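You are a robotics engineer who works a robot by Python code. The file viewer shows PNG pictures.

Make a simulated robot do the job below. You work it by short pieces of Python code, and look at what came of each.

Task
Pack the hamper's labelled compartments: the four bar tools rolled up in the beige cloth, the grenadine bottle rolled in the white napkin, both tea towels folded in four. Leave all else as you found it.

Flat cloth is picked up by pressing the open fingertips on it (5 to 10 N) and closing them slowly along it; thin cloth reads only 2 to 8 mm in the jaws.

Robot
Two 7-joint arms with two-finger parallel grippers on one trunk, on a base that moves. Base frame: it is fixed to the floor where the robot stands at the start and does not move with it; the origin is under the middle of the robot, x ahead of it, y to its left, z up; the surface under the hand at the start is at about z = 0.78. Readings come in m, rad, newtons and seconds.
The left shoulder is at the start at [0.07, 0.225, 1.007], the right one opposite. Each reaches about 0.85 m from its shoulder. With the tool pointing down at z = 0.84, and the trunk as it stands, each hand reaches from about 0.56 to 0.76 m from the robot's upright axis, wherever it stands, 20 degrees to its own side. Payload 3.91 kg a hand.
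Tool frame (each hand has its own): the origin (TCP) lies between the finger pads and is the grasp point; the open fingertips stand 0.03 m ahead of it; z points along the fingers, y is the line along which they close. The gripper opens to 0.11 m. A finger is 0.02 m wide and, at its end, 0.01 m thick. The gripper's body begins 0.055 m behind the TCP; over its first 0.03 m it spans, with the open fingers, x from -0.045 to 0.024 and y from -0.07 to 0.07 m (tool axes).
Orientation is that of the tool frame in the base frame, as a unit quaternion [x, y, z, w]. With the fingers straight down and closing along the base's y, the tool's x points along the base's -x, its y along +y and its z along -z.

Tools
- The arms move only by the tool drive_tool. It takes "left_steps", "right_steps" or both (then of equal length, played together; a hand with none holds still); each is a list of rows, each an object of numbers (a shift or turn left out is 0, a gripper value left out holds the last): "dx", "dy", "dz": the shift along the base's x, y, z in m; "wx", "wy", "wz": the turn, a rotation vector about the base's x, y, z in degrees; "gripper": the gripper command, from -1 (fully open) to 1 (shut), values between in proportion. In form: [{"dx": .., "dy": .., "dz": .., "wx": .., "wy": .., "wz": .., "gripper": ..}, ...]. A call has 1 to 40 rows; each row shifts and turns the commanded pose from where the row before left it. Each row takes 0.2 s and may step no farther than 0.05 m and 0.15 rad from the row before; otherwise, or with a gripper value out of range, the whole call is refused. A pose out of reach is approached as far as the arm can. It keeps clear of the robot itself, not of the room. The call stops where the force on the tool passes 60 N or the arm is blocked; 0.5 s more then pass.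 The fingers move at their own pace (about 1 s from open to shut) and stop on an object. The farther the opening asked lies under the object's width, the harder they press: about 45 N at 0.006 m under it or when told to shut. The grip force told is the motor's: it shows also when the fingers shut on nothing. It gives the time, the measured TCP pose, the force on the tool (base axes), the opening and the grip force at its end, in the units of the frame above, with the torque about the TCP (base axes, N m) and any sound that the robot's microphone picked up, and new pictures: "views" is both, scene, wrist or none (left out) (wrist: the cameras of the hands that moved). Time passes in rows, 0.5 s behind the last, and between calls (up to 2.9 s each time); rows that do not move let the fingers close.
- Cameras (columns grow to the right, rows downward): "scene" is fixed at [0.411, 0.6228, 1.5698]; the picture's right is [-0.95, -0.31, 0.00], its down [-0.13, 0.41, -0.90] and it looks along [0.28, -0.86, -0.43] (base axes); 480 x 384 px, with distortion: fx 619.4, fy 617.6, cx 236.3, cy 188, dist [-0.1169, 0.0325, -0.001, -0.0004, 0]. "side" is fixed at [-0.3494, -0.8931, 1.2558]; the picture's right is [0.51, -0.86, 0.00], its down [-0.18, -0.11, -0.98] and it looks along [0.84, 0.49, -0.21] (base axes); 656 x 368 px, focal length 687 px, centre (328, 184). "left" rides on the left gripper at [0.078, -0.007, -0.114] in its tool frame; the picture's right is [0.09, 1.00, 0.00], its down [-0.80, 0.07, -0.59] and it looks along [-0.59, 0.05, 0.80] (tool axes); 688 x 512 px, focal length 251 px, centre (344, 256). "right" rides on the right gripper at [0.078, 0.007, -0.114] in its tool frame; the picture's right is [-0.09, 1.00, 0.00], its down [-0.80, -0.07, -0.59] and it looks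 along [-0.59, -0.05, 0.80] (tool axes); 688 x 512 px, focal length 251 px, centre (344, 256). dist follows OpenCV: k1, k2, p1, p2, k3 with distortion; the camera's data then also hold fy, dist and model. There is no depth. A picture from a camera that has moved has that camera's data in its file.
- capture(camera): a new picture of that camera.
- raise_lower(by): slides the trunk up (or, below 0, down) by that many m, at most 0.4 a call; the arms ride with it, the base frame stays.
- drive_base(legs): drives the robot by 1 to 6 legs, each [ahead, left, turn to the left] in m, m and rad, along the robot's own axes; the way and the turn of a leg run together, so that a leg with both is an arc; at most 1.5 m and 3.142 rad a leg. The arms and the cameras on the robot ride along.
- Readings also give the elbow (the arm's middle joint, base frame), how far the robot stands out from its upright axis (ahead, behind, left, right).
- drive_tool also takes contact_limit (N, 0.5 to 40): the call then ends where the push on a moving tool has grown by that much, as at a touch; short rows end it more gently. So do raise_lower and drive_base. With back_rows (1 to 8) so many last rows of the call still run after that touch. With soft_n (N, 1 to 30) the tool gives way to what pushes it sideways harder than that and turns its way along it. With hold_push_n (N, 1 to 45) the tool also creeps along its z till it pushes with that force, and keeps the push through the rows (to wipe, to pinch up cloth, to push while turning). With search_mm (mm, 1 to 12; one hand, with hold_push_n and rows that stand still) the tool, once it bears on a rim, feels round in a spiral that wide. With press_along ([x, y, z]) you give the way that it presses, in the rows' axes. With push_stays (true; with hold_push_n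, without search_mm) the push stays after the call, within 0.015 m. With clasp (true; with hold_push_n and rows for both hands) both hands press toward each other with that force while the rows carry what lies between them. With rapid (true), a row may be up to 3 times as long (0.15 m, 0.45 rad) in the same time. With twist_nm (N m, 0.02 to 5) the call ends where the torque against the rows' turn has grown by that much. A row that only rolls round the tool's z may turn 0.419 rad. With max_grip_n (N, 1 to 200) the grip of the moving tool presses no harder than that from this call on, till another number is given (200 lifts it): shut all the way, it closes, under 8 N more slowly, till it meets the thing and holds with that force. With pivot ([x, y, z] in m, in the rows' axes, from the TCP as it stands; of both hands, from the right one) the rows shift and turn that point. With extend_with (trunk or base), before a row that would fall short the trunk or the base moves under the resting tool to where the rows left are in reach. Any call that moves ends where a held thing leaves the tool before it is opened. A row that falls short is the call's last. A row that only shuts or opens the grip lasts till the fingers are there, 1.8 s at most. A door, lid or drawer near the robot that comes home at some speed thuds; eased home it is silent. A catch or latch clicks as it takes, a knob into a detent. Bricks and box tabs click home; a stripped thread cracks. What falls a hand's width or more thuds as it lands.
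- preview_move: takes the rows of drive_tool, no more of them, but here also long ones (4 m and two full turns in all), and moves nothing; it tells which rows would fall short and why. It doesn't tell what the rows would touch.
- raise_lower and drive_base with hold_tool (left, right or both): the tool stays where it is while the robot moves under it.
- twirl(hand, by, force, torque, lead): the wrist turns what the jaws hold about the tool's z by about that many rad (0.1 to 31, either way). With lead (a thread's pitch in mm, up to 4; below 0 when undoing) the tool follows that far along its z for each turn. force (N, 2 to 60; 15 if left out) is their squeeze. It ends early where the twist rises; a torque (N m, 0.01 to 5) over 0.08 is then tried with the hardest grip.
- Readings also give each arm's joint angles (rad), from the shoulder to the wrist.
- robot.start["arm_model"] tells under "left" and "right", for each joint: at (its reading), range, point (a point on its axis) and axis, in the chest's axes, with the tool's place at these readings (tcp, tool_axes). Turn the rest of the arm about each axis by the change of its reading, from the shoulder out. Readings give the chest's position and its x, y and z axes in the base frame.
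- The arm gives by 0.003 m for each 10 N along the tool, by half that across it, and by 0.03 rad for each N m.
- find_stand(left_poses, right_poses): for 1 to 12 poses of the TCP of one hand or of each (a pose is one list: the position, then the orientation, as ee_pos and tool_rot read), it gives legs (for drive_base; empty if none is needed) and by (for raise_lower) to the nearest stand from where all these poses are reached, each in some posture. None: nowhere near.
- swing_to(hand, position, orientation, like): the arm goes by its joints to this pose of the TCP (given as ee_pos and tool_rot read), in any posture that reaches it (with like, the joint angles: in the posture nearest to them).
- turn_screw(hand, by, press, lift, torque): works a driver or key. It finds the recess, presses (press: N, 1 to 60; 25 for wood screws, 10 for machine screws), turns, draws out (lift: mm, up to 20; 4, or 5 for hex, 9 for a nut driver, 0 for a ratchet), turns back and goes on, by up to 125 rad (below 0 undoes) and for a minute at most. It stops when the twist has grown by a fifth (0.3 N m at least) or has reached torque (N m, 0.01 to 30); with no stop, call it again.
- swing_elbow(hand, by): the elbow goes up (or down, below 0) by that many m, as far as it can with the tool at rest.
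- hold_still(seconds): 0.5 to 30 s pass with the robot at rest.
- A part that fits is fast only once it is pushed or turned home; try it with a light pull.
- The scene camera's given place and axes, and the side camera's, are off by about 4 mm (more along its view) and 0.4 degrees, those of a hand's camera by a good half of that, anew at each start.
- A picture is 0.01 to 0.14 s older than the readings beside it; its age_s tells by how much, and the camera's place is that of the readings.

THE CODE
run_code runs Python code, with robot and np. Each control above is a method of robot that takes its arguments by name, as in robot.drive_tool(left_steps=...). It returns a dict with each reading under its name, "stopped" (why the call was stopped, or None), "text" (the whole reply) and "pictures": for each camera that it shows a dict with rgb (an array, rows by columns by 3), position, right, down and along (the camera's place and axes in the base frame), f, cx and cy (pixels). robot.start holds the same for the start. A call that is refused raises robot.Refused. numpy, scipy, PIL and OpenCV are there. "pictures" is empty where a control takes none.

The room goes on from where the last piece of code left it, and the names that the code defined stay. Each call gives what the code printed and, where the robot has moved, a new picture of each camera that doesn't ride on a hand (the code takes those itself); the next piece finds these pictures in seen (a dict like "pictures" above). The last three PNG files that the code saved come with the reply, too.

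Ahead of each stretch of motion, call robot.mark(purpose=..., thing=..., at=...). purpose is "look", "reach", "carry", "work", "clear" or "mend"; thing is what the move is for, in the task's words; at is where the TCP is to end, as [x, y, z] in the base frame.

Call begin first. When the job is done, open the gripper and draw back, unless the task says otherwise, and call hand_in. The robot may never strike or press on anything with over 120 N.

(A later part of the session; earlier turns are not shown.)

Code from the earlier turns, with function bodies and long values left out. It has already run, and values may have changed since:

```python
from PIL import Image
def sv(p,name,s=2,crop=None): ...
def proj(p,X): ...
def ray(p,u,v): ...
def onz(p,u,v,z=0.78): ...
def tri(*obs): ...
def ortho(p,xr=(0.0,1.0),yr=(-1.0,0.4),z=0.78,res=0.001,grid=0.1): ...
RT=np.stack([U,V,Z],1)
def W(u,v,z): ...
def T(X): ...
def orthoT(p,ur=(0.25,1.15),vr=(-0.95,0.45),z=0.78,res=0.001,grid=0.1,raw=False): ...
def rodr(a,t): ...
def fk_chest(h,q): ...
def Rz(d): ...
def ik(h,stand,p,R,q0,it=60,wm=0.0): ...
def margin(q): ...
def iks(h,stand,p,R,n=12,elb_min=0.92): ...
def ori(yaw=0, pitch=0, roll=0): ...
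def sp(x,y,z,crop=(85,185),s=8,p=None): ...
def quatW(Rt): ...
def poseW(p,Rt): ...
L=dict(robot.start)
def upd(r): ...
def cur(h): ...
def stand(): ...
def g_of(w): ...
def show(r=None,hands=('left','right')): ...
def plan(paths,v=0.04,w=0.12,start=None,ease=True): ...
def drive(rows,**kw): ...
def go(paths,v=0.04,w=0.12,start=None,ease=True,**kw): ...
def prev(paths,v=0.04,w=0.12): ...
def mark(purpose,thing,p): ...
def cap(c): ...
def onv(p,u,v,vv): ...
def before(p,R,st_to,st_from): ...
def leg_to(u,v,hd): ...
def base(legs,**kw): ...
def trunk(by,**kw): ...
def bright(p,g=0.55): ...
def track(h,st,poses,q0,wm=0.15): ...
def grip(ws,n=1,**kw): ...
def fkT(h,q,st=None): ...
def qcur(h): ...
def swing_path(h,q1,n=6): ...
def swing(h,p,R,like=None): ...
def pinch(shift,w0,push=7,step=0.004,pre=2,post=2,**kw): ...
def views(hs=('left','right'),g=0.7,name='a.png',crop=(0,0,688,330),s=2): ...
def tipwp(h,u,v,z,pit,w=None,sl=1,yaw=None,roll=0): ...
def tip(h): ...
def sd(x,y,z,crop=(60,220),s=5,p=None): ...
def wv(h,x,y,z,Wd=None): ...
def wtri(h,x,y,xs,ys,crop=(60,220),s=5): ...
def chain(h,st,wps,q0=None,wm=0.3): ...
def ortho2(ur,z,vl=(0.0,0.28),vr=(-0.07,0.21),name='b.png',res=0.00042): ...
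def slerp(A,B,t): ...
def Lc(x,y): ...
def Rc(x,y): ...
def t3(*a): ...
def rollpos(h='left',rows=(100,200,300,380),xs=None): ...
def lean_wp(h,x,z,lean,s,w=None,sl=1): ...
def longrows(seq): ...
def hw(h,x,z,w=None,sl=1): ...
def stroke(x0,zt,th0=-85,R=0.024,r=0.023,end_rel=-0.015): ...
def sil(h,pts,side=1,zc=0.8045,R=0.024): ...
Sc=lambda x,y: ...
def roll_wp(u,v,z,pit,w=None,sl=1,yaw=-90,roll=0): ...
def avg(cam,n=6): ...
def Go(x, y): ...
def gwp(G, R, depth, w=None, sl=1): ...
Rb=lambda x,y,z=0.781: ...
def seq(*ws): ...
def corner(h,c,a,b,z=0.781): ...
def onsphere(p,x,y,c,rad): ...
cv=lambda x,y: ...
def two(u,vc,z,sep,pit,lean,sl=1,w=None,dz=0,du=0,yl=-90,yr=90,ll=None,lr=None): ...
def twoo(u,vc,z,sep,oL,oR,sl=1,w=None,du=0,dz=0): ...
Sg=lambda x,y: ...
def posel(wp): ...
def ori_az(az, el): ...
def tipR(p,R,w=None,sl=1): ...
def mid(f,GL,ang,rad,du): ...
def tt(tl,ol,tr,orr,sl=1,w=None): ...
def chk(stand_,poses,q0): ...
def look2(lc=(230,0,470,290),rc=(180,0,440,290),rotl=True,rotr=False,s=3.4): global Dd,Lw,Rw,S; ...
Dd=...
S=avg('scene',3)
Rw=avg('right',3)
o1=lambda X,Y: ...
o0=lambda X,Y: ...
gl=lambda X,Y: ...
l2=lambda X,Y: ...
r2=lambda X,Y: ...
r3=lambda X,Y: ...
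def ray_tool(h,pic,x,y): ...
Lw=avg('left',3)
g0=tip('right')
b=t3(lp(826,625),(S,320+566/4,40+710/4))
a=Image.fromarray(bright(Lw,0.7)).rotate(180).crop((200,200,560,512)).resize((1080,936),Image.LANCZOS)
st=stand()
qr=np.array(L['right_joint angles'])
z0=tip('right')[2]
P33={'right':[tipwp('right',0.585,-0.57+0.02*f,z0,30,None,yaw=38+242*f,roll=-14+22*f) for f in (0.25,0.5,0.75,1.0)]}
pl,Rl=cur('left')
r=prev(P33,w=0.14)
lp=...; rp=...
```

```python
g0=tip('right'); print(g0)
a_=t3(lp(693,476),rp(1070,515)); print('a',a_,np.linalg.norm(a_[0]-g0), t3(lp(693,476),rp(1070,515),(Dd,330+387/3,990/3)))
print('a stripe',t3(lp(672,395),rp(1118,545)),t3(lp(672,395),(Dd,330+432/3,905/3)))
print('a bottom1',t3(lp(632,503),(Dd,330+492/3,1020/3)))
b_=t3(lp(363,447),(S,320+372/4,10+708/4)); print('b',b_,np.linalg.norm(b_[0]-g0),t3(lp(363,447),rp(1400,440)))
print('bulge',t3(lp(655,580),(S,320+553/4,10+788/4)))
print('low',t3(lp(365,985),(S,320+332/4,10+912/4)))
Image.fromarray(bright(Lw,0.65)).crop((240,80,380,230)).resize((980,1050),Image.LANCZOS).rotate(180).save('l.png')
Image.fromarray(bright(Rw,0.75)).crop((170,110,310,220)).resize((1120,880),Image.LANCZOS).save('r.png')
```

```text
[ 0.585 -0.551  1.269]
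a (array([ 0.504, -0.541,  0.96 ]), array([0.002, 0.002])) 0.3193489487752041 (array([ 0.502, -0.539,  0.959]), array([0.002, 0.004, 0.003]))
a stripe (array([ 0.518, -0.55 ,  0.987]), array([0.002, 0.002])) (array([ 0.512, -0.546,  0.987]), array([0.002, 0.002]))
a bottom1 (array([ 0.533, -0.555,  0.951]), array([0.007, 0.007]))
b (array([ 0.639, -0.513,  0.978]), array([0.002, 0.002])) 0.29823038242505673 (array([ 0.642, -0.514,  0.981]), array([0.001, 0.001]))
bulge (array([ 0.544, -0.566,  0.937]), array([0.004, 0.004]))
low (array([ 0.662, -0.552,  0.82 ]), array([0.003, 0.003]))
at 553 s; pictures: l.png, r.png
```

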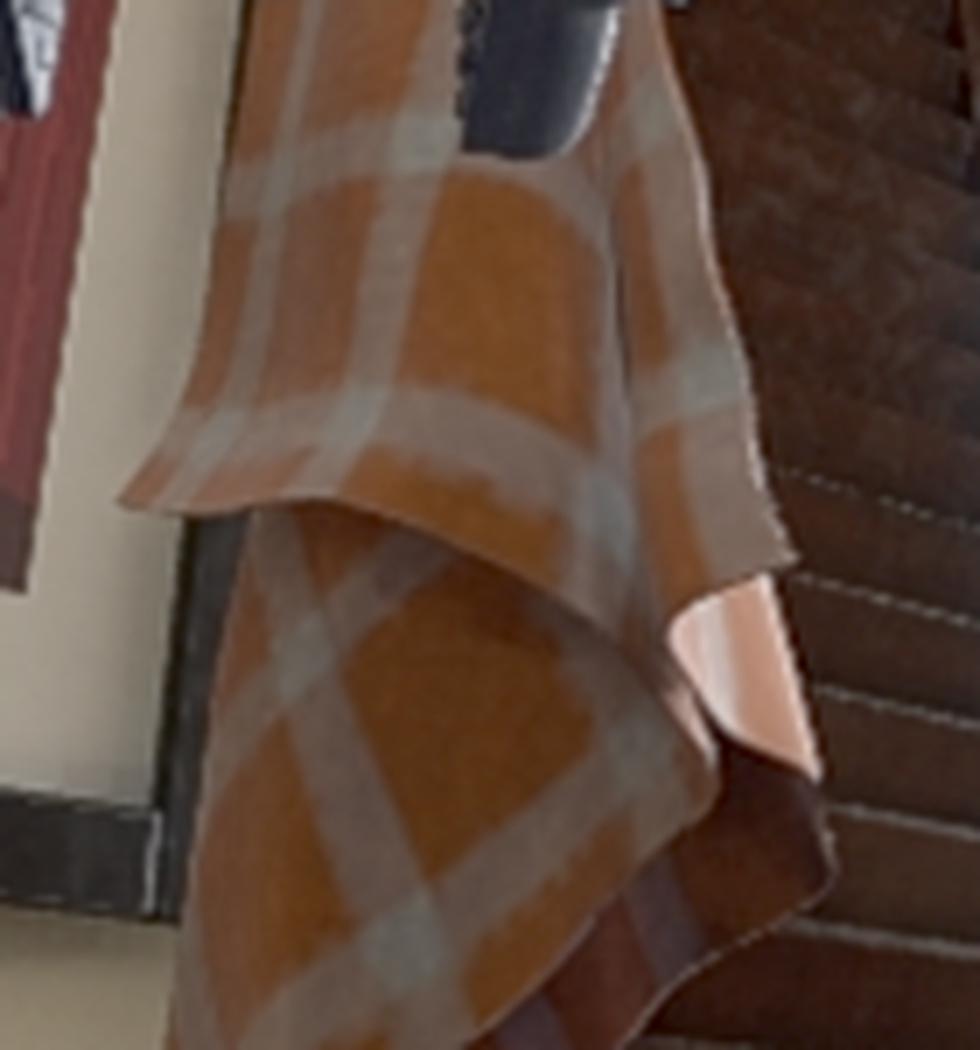

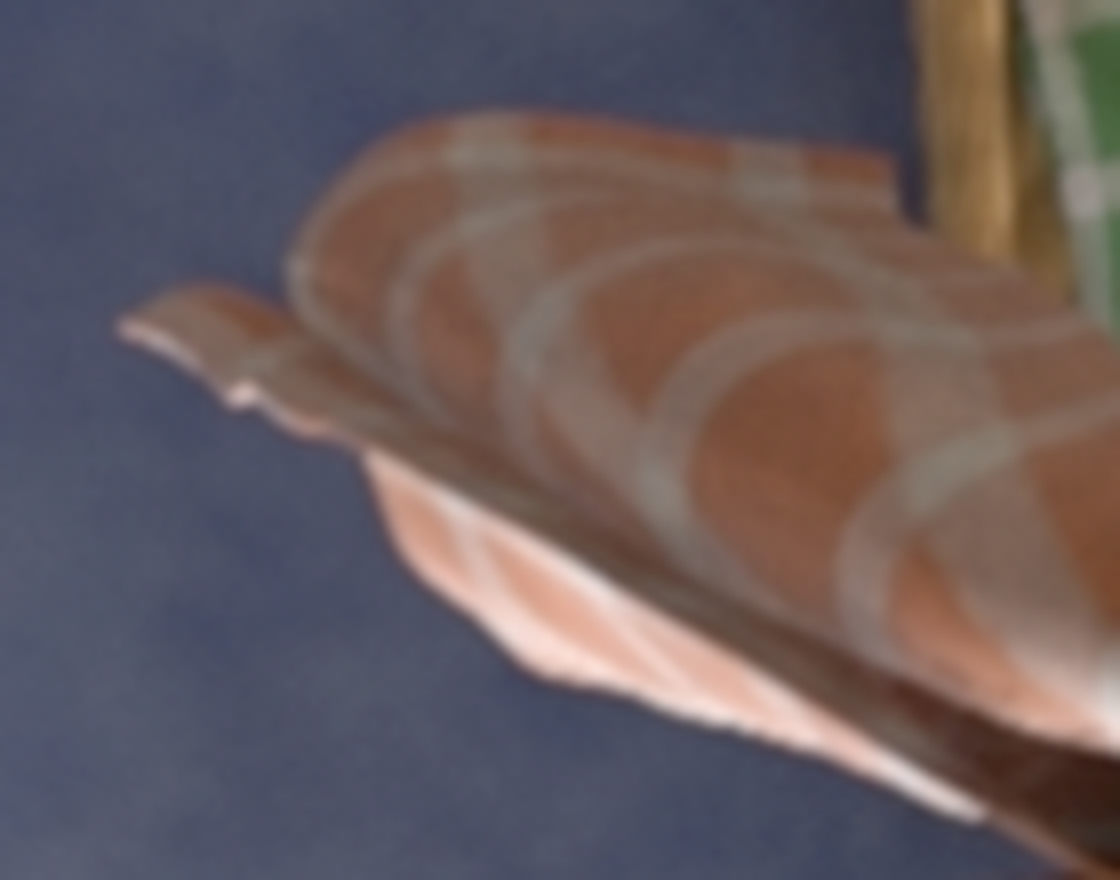

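```python
Rg=ori_az(-15,0); tp=np.array([0.526,-0.546,0.968])
P34={'left':[tipR(tp-0.075*Rg[:,2]+[0,0.015,0],ori_az(-20,0),0.03),tipR(tp-0.04*Rg[:,2],Rg,0.028,1.2),tipR(tp,Rg,0.028,1.6)]}
r=prev(P34)
if 'fall short' not in r['text']:
    mark('reach','orange tea towel',tp-0.03*Rg[:,2])
    go(P34)
    lp,rp=look2(lc=(260,90,430,290),rc=(120,100,300,230),s=5)
    sv(Dd,'d.png',7,crop=(410,260,540,368)); print(tip('left'))
```

```text
rows 8
every row is in reach
left p [ 0.497 -0.539  0.968] z [ 0.967 -0.256  0.004] y [0.256 0.967 0.003] F [-5.5 -0.3 -1.3] w 0.0297 g 0.0 q [ 0.26 -0.1  -1.53  0.84  1.18 -0.01  0.66] elb [ 0.181 -0.252  1.144]
stand [ 0.041 -0.431  0.577  1.43 ] t 557.2
  >> left joints allow a turn about the tool's z of: [0.698, -1.571]
[ 0.526 -0.547  0.968]
at 557 s; pictures: scene, side, z.png, d.png
```

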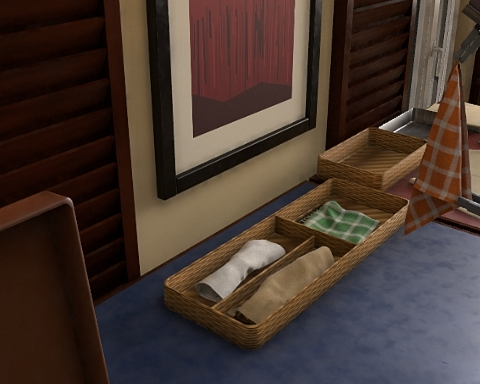

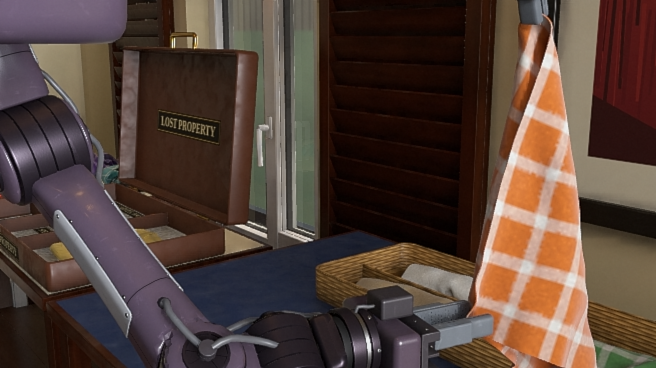

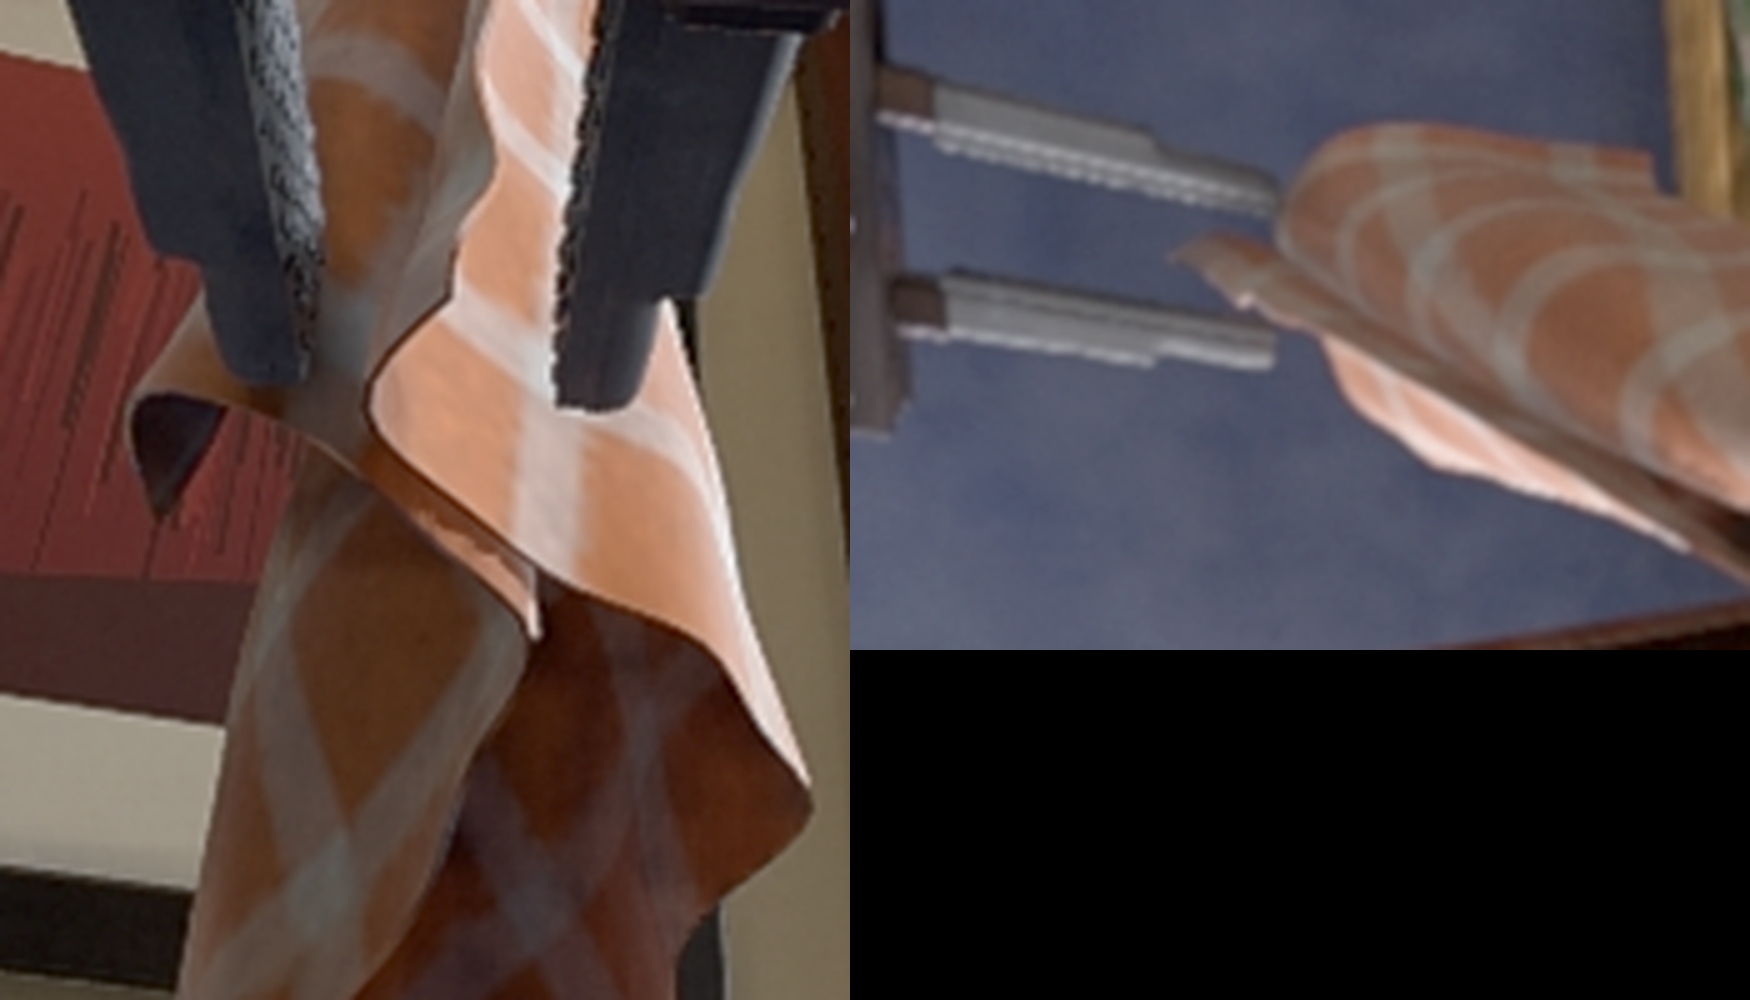

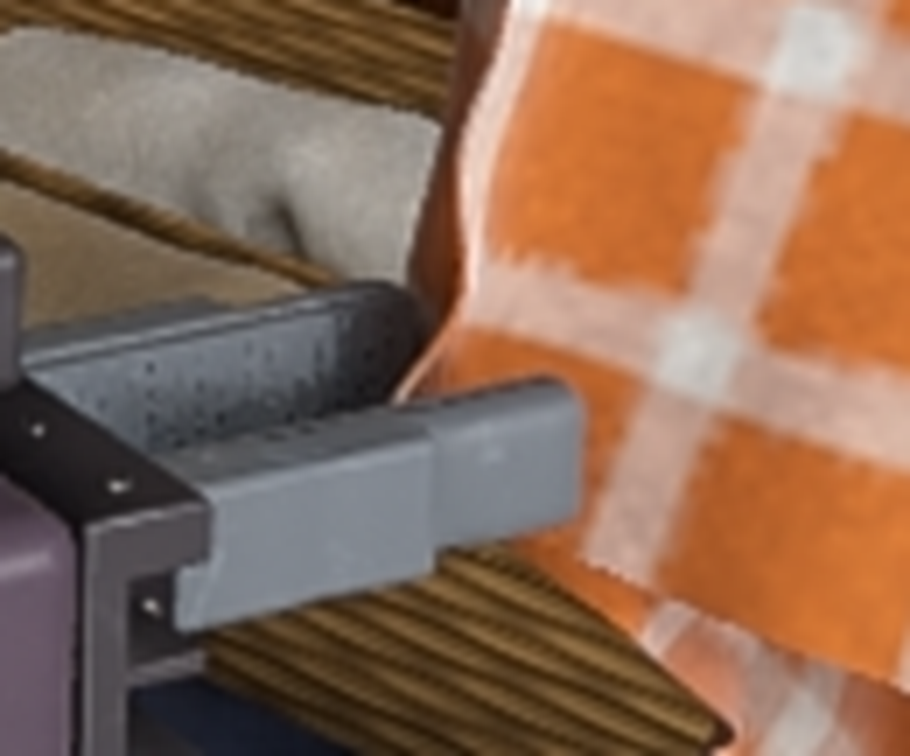

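```python
d=RT@(-0.003*Rg[:,2])
r=drive({'left':[{'dx':float(d[0]),'dy':float(d[1]),'dz':0.0,'gripper':1.0},{'dx':0.0},{'dx':0.0}]}); show(r,('left',))
vc=-0.40; fin=two(0.52,vc,1.15,0.297,24,20)
Rl0=cur('left')[1]; GR0=tip('right'); GRf=np.array([0.52,vc-0.1485,1.15])
wps=[]
for f in (0.25,0.5,0.75):
    Gr=GR0*(1-f)+GRf*f; ang=np.radians(90*f); rad=0.296
    du=-0.06*(1-f)-0.02*np.sin(np.pi*f); rr=np.sqrt(rad**2-du**2)
    Gl=Gr+np.array([du,rr*np.sin(ang),-rr*np.cos(ang)])
    wps.append({'left':gwp(Gl,slerp(Rl0,fin['left'][1],f),0.010),'right':gwp(Gr,ori(280-190*f,30-6*f,8+12*f),0.004)})
P35=seq(*wps,fin)
r=prev(P35,w=0.14)
if 'fall short' not in r['text'] and 0.001<L['left_gripper_width']<0.0025:
    mark('work','orange tea towel',(0.51,vc,1.17))
    go(P35,w=0.14)
    Wv=views(['left','right'],crop=(0,0,688,400),s=1.7)
    S=avg('scene',3); Dd=avg('side',3); sv(S,'s.png',3,crop=(300,60,480,384)); sv(Dd,'d.png',2)
```

```text
left p [ 0.494 -0.538  0.968] z [ 0.966 -0.258  0.003] y [0.258 0.966 0.005] F [-3.8 -0.3 -1.5] w 0.0018 g 45.2 q [ 0.25 -0.09 -1.53  0.85  1.18 -0.01  0.65] elb [ 0.18  -0.251  1.143]
stand [ 0.041 -0.431  0.577  1.43 ] t 558.4
  >> left joints allow a turn about the tool's z of: [1.047, -1.745]
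rows 27
every row is in reach
left p [ 0.512 -0.245  1.167] z [ 0.412 -0.31  -0.857] y [0.911 0.144 0.386] F [-3.6 -0.4 -0.2] w 0.0018 g 45.0 q [ 1.29  1.18 -1.37  2.14 -1.03 -0.26  0.92] elb [0.229 0.069 1.398]
right p [ 0.511 -0.554  1.169] z [ 0.4    0.314 -0.861] y [-0.916  0.132 -0.378] F [-2.   0.5 -0.6] w 0.0018 g 44.8 q [ 1.8   1.   -1.95  2.17 -0.86 -0.25  1.16] elb [ 0.287 -0.893  1.464]
stand [ 0.042 -0.428  0.577  1.431] t 564.9
  >> left joints allow a turn about the tool's z of: [4.014, -2.094] | right joints allow a turn about the tool's z of: [1.92, -4.363]
at 566 s; pictures: scene, side, a.png, s.png, d.png
```

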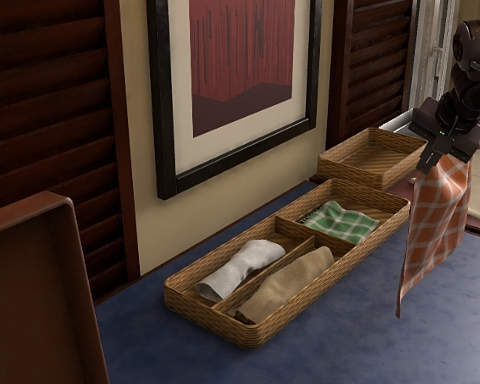

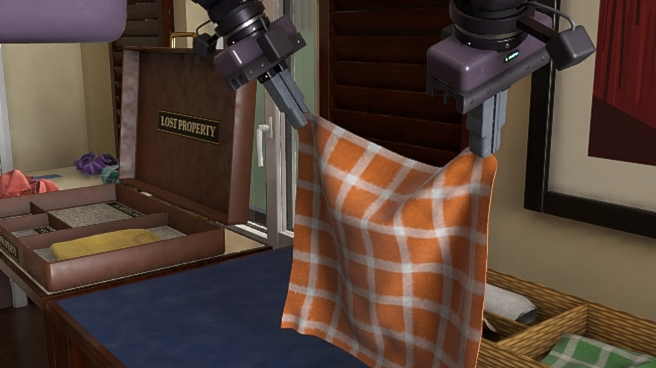

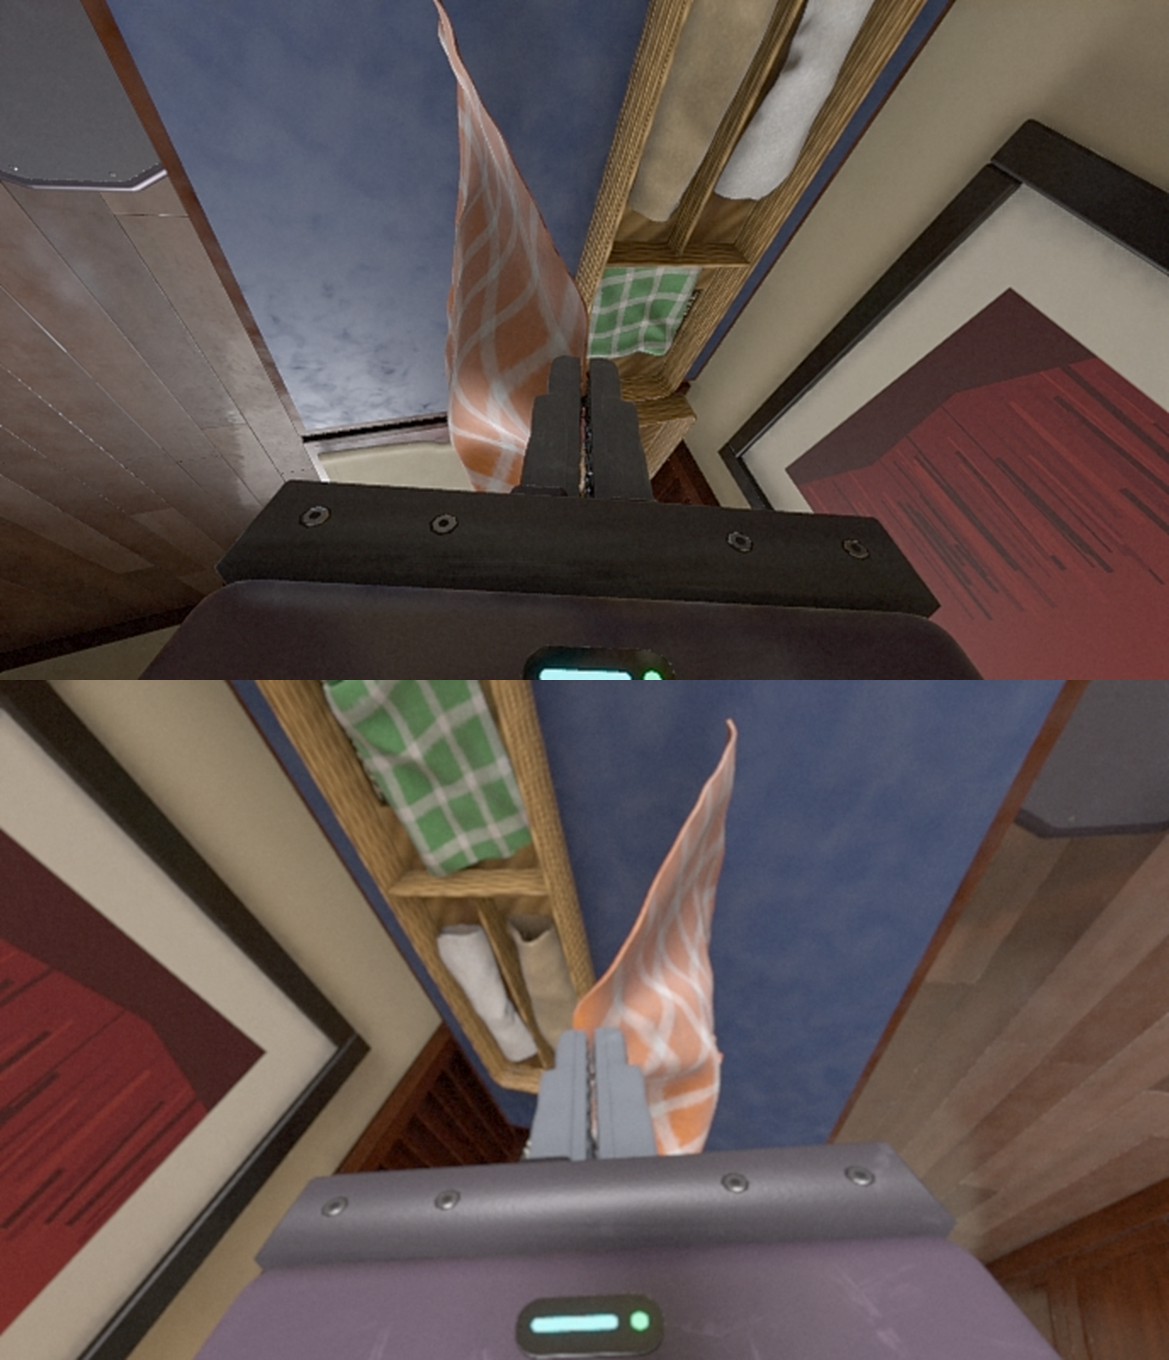

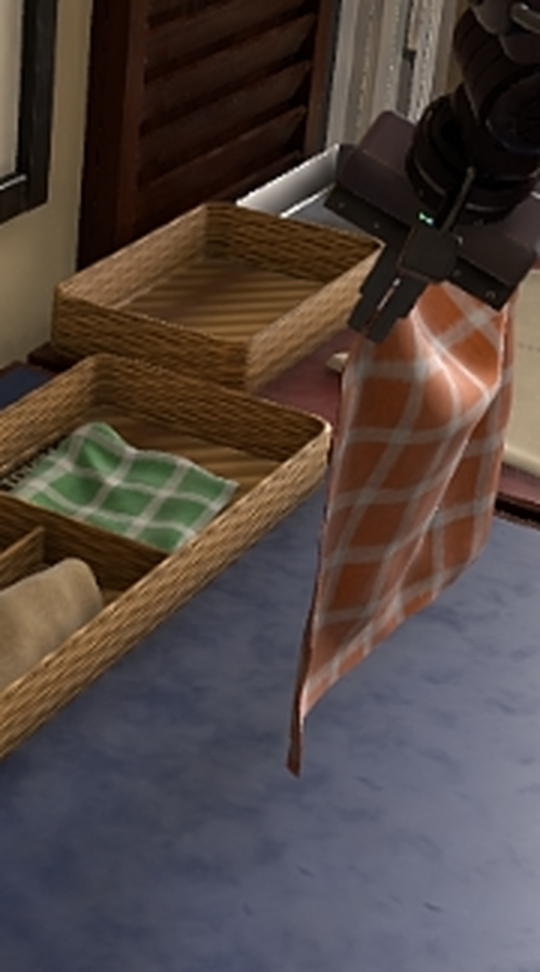

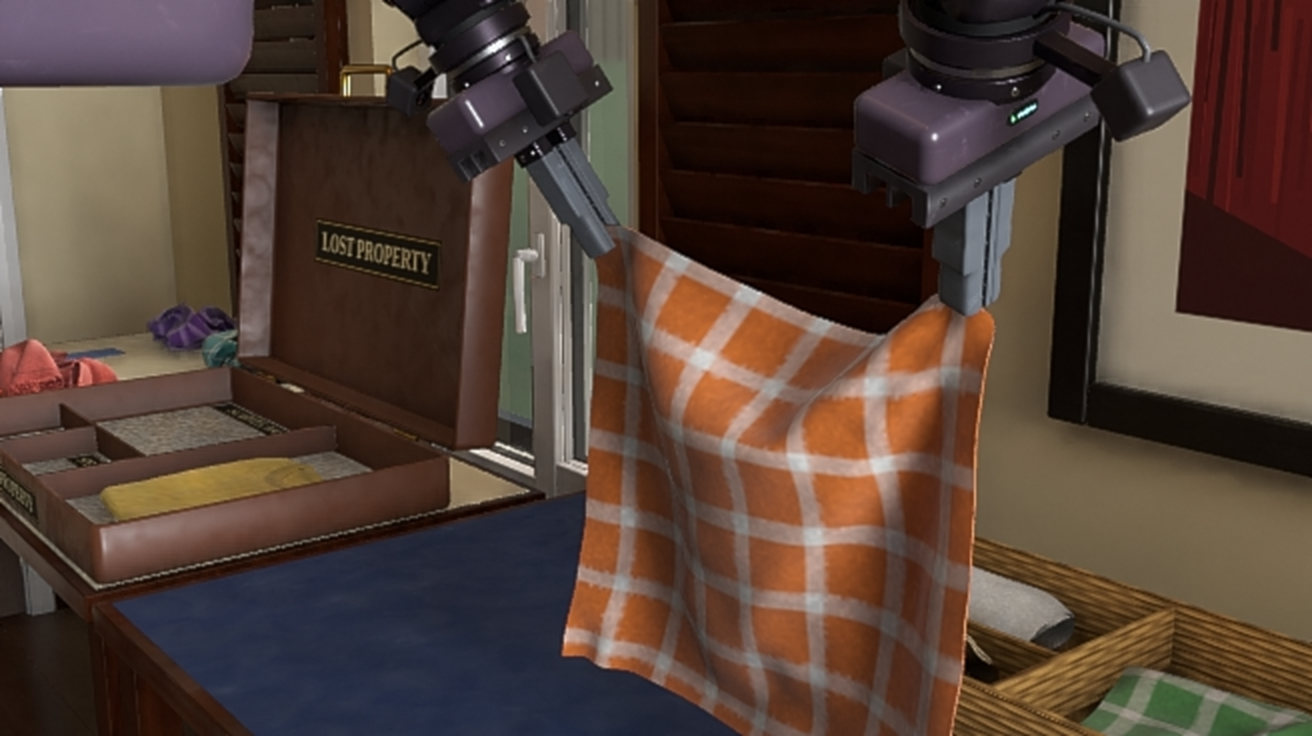

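```python
print('left low',t3((S,300+294/3,60+776/3),(Dd,562/2,656/2)))
print('right low',t3((Wv['right'],729/1.7,(720-680)/1.7),(S,300+478/3,60+555/3)))
print(tip('left'),tip('right'))
u0=0.455
P36=seq(two(u0+0.01,vc,1.12,0.308,27,19,sl=1.6),two(u0,vc,1.085,0.31,26,18,sl=1.5),
        two(u0+0.055,vc,1.066,0.311,22,16),two(u0+0.115,vc,1.02,0.311,21,15),two(u0+0.175,vc,0.968,0.311,24,13),two(u0+0.222,vc,0.93,0.311,30,12))
r=prev(P36,v=0.032)
```

```text
left low (array([ 0.515, -0.206,  0.845]), array([0.004, 0.004]))
right low (array([ 0.526, -0.556,  0.844]), array([0., 0.]))
[ 0.525 -0.255  1.141] [ 0.523 -0.545  1.143]
rows 16
every row is in reach
at 566 s; pictures: scene, side
```

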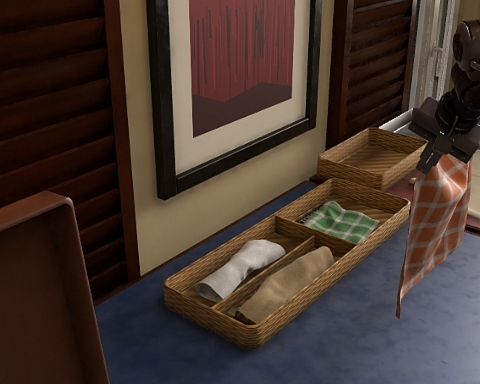

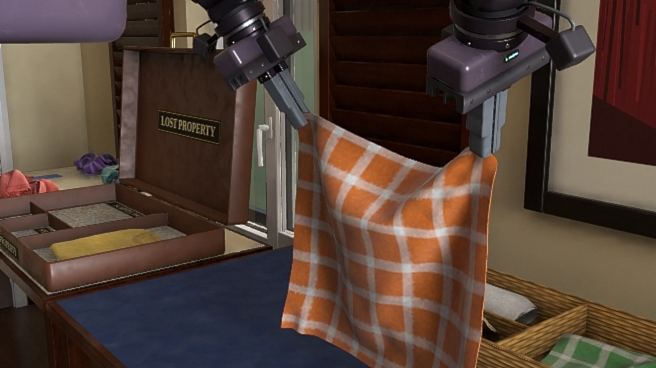

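```python
P36=seq(two(u0+0.01,vc,1.12,0.312,27,19,sl=1.8),two(u0,vc,1.085,0.315,26,18,sl=1.8),
        two(u0+0.055,vc,1.066,0.316,22,16),two(u0+0.115,vc,1.02,0.316,21,15),two(u0+0.175,vc,0.968,0.316,24,13),two(u0+0.222,vc,0.93,0.316,30,12))
mark('work','orange tea towel',(0.665,vc,0.95))
go(P36,v=0.032)
Wv=views(['left','right'],crop=(0,0,688,400),s=1.7)
S=avg('scene',3); sv(S,'s.png',4,crop=(300,180,480,384))
a=orthoT(Wv['left'],(0.40,0.72),(-0.62,-0.16),0.782,0.0007,0.05); b=orthoT(Wv['right'],(0.40,0.72),(-0.62,-0.16),0.782,0.0007,0.05)
im=Image.new('RGB',(a.width*2,a.height)); im.paste(a,(0,0)); im.paste(b,(a.width,0)); im.save('o.png')
```

```text
left p [ 0.666 -0.238  0.948] z [ 0.491 -0.182 -0.852] y [0.871 0.101 0.481] F [-3.3  0.5 -1.3] w 0.0018 g 45.2 q [ 1.05  0.64 -1.59  1.19 -0.52 -0.3   0.38] elb [ 0.322 -0.039  1.304]
right p [ 0.666 -0.562  0.948] z [ 0.503  0.181 -0.845] y [-0.864  0.104 -0.492] F [-2.5  0.6 -0.1] w 0.0018 g 45.3 q [ 1.33  0.48 -2.1   1.23 -0.38 -0.25  0.81] elb [ 0.374 -0.773  1.355]
stand [ 0.044 -0.429  0.577  1.431] t 569.5
  >> left joints allow a turn about the tool's z of: [4.014, -4.538] | right joints allow a turn about the tool's z of: [4.363, -4.189]
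at 570 s; pictures: scene, side, a.png, s.png, o.png
```

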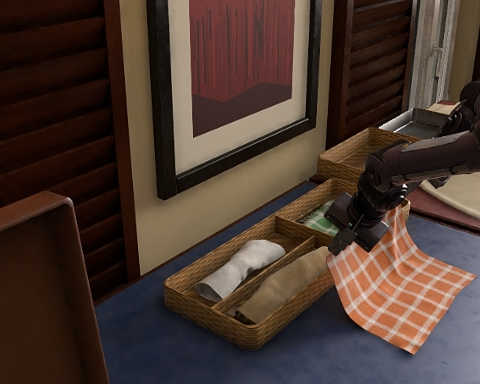

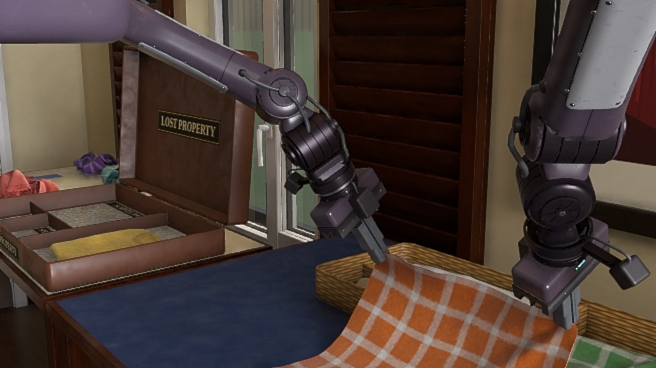

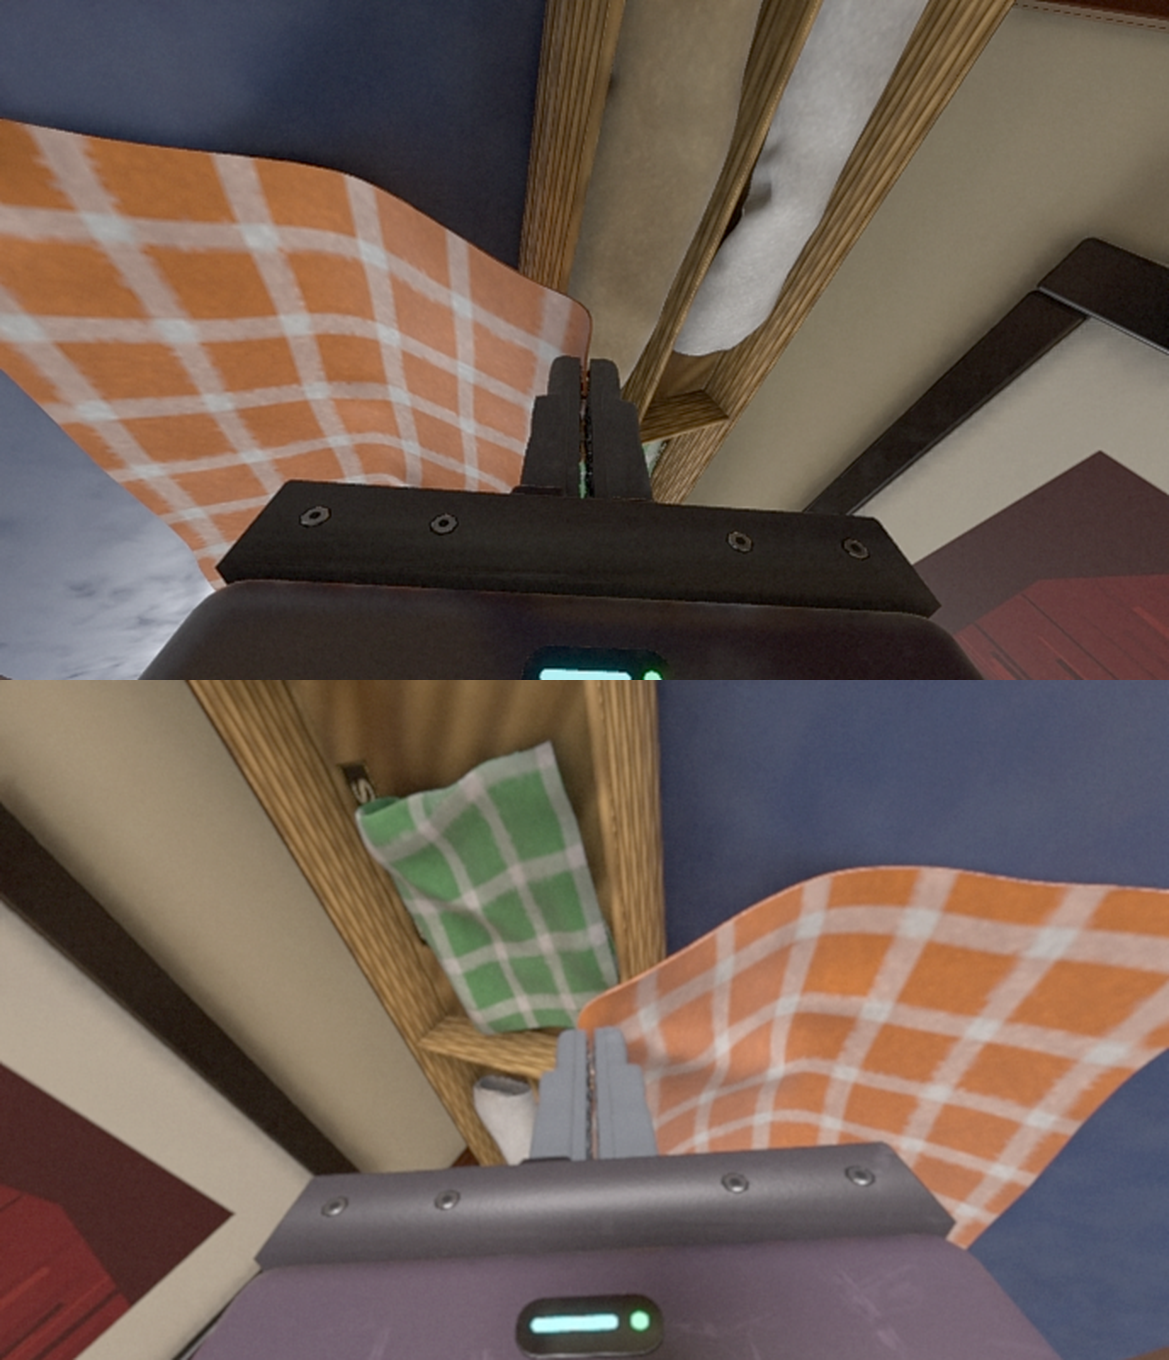

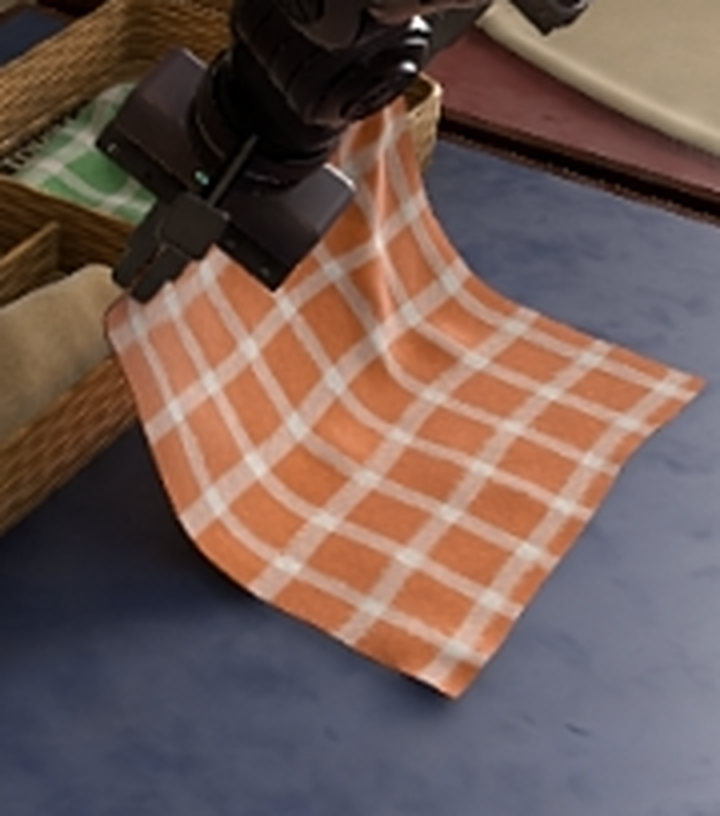

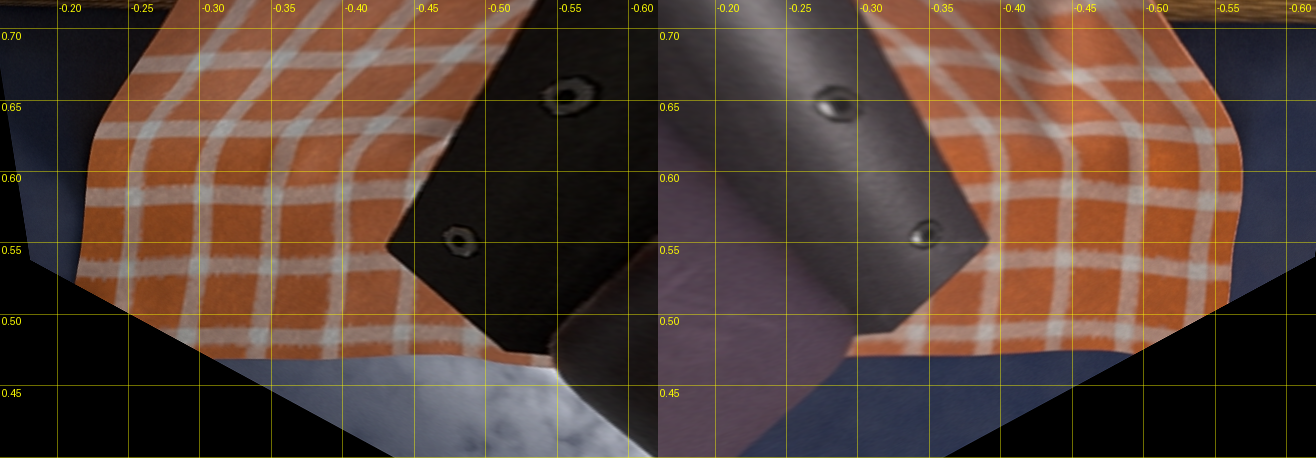

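```python
P37=seq(tt((0.675,-0.240,0.895),(-90,30,-10),(0.675,-0.552,0.895),(90,30,10)),
        tt((0.615,-0.234,0.878),(-90,31,-10),(0.610,-0.548,0.878),(90,31,10)),
        tt((0.55,-0.227,0.845),(-90,33,-10),(0.54,-0.543,0.845),(90,33,10)),
        tt((0.505,-0.223,0.812),(-90,35,-10),(0.492,-0.540,0.812),(90,35,10)))
r=prev(P37,v=0.032)
if 'fall short' not in r['text']:
    mark('work','orange tea towel',(0.475,-0.38,0.82))
    go(P37,v=0.032)
    Wv=views(['left','right'],crop=(0,0,688,400),s=1.7)
    S=avg('scene',3); sv(S,'s.png',4,crop=(300,180,480,384))
    print(tip('left'),tip('right'))
```

```text
rows 10
every row is in reach
left p [ 0.488 -0.218  0.837] z [ 0.572 -0.142 -0.808] y [0.821 0.101 0.563] F [-3.1  1.8  0.3] w 0.0018 g 45.0 q [ 0.74  0.82 -1.85  1.48  0.13 -0.51  0.2 ] elb [0.246 0.003 1.265]
right p [ 0.475 -0.544  0.837] z [ 0.571  0.144 -0.808] y [-0.821  0.1   -0.562] F [-2.3  1.4  0.8] w 0.0018 g 44.9 q [ 0.96  0.56 -2.2   1.49  0.12 -0.72  0.54] elb [ 0.318 -0.796  1.27 ]
stand [ 0.042 -0.428  0.577  1.431] t 572.6
  >> left joints allow a turn about the tool's z of: [3.665, -4.538] | right joints allow a turn about the tool's z of: [4.538, -3.84]
[ 0.505 -0.223  0.812] [ 0.492 -0.54   0.812]
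at 573 s; pictures: scene, side, a.png, s.png
```

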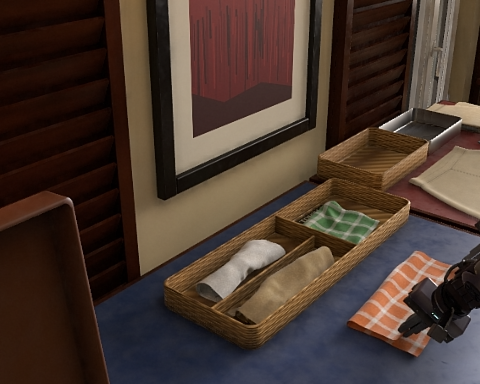

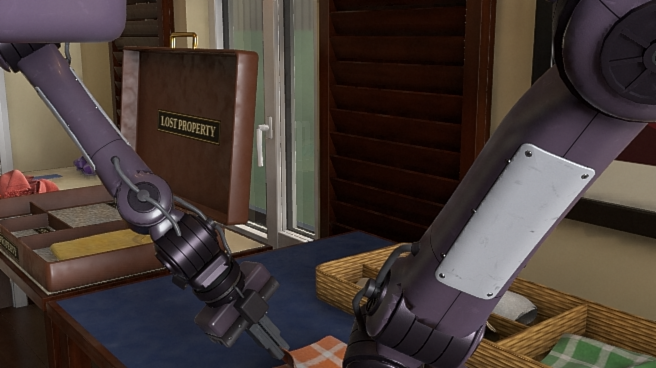

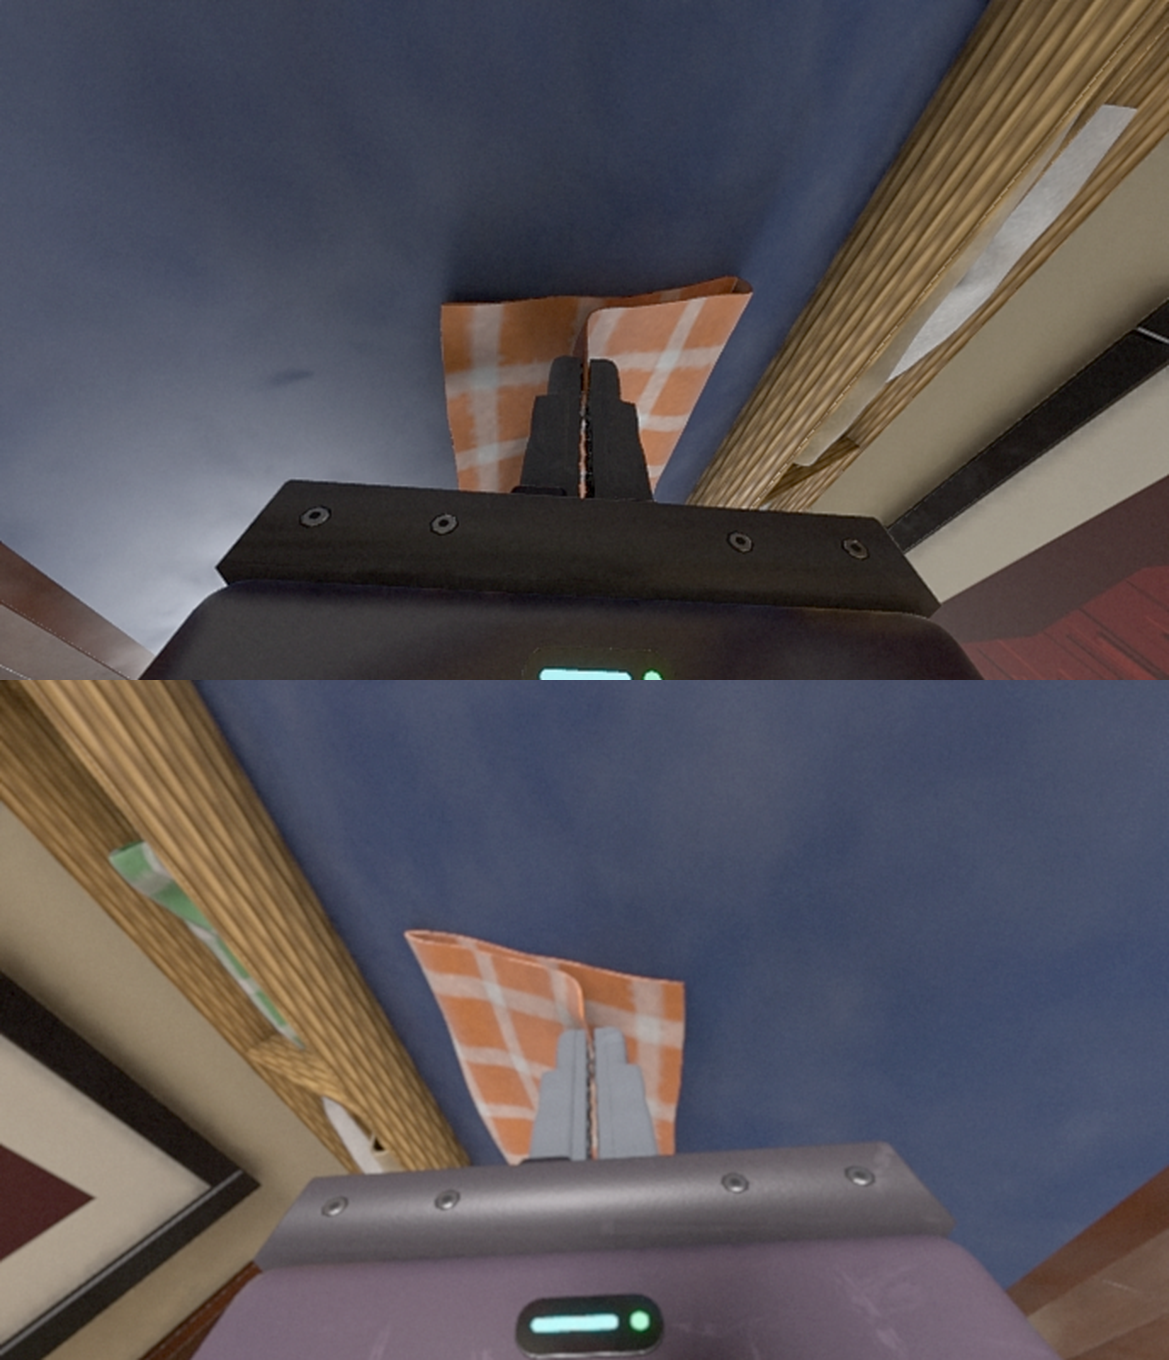

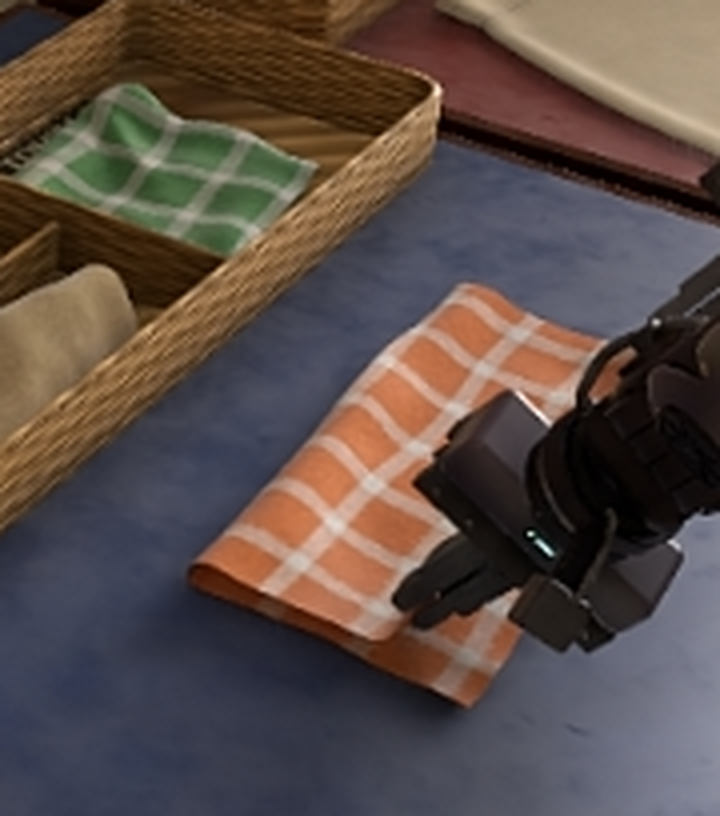

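```python
print(stand(), tip('left'), tip('right'))
lp,rp=look2()
```

```text
(np.float64(0.041878714037635364), np.float64(-0.4282002724316672), np.float64(0.5767307450650908), np.float64(1.431)) [ 0.505 -0.223  0.812] [ 0.492 -0.54   0.812]
at 573 s; pictures: z.png
```

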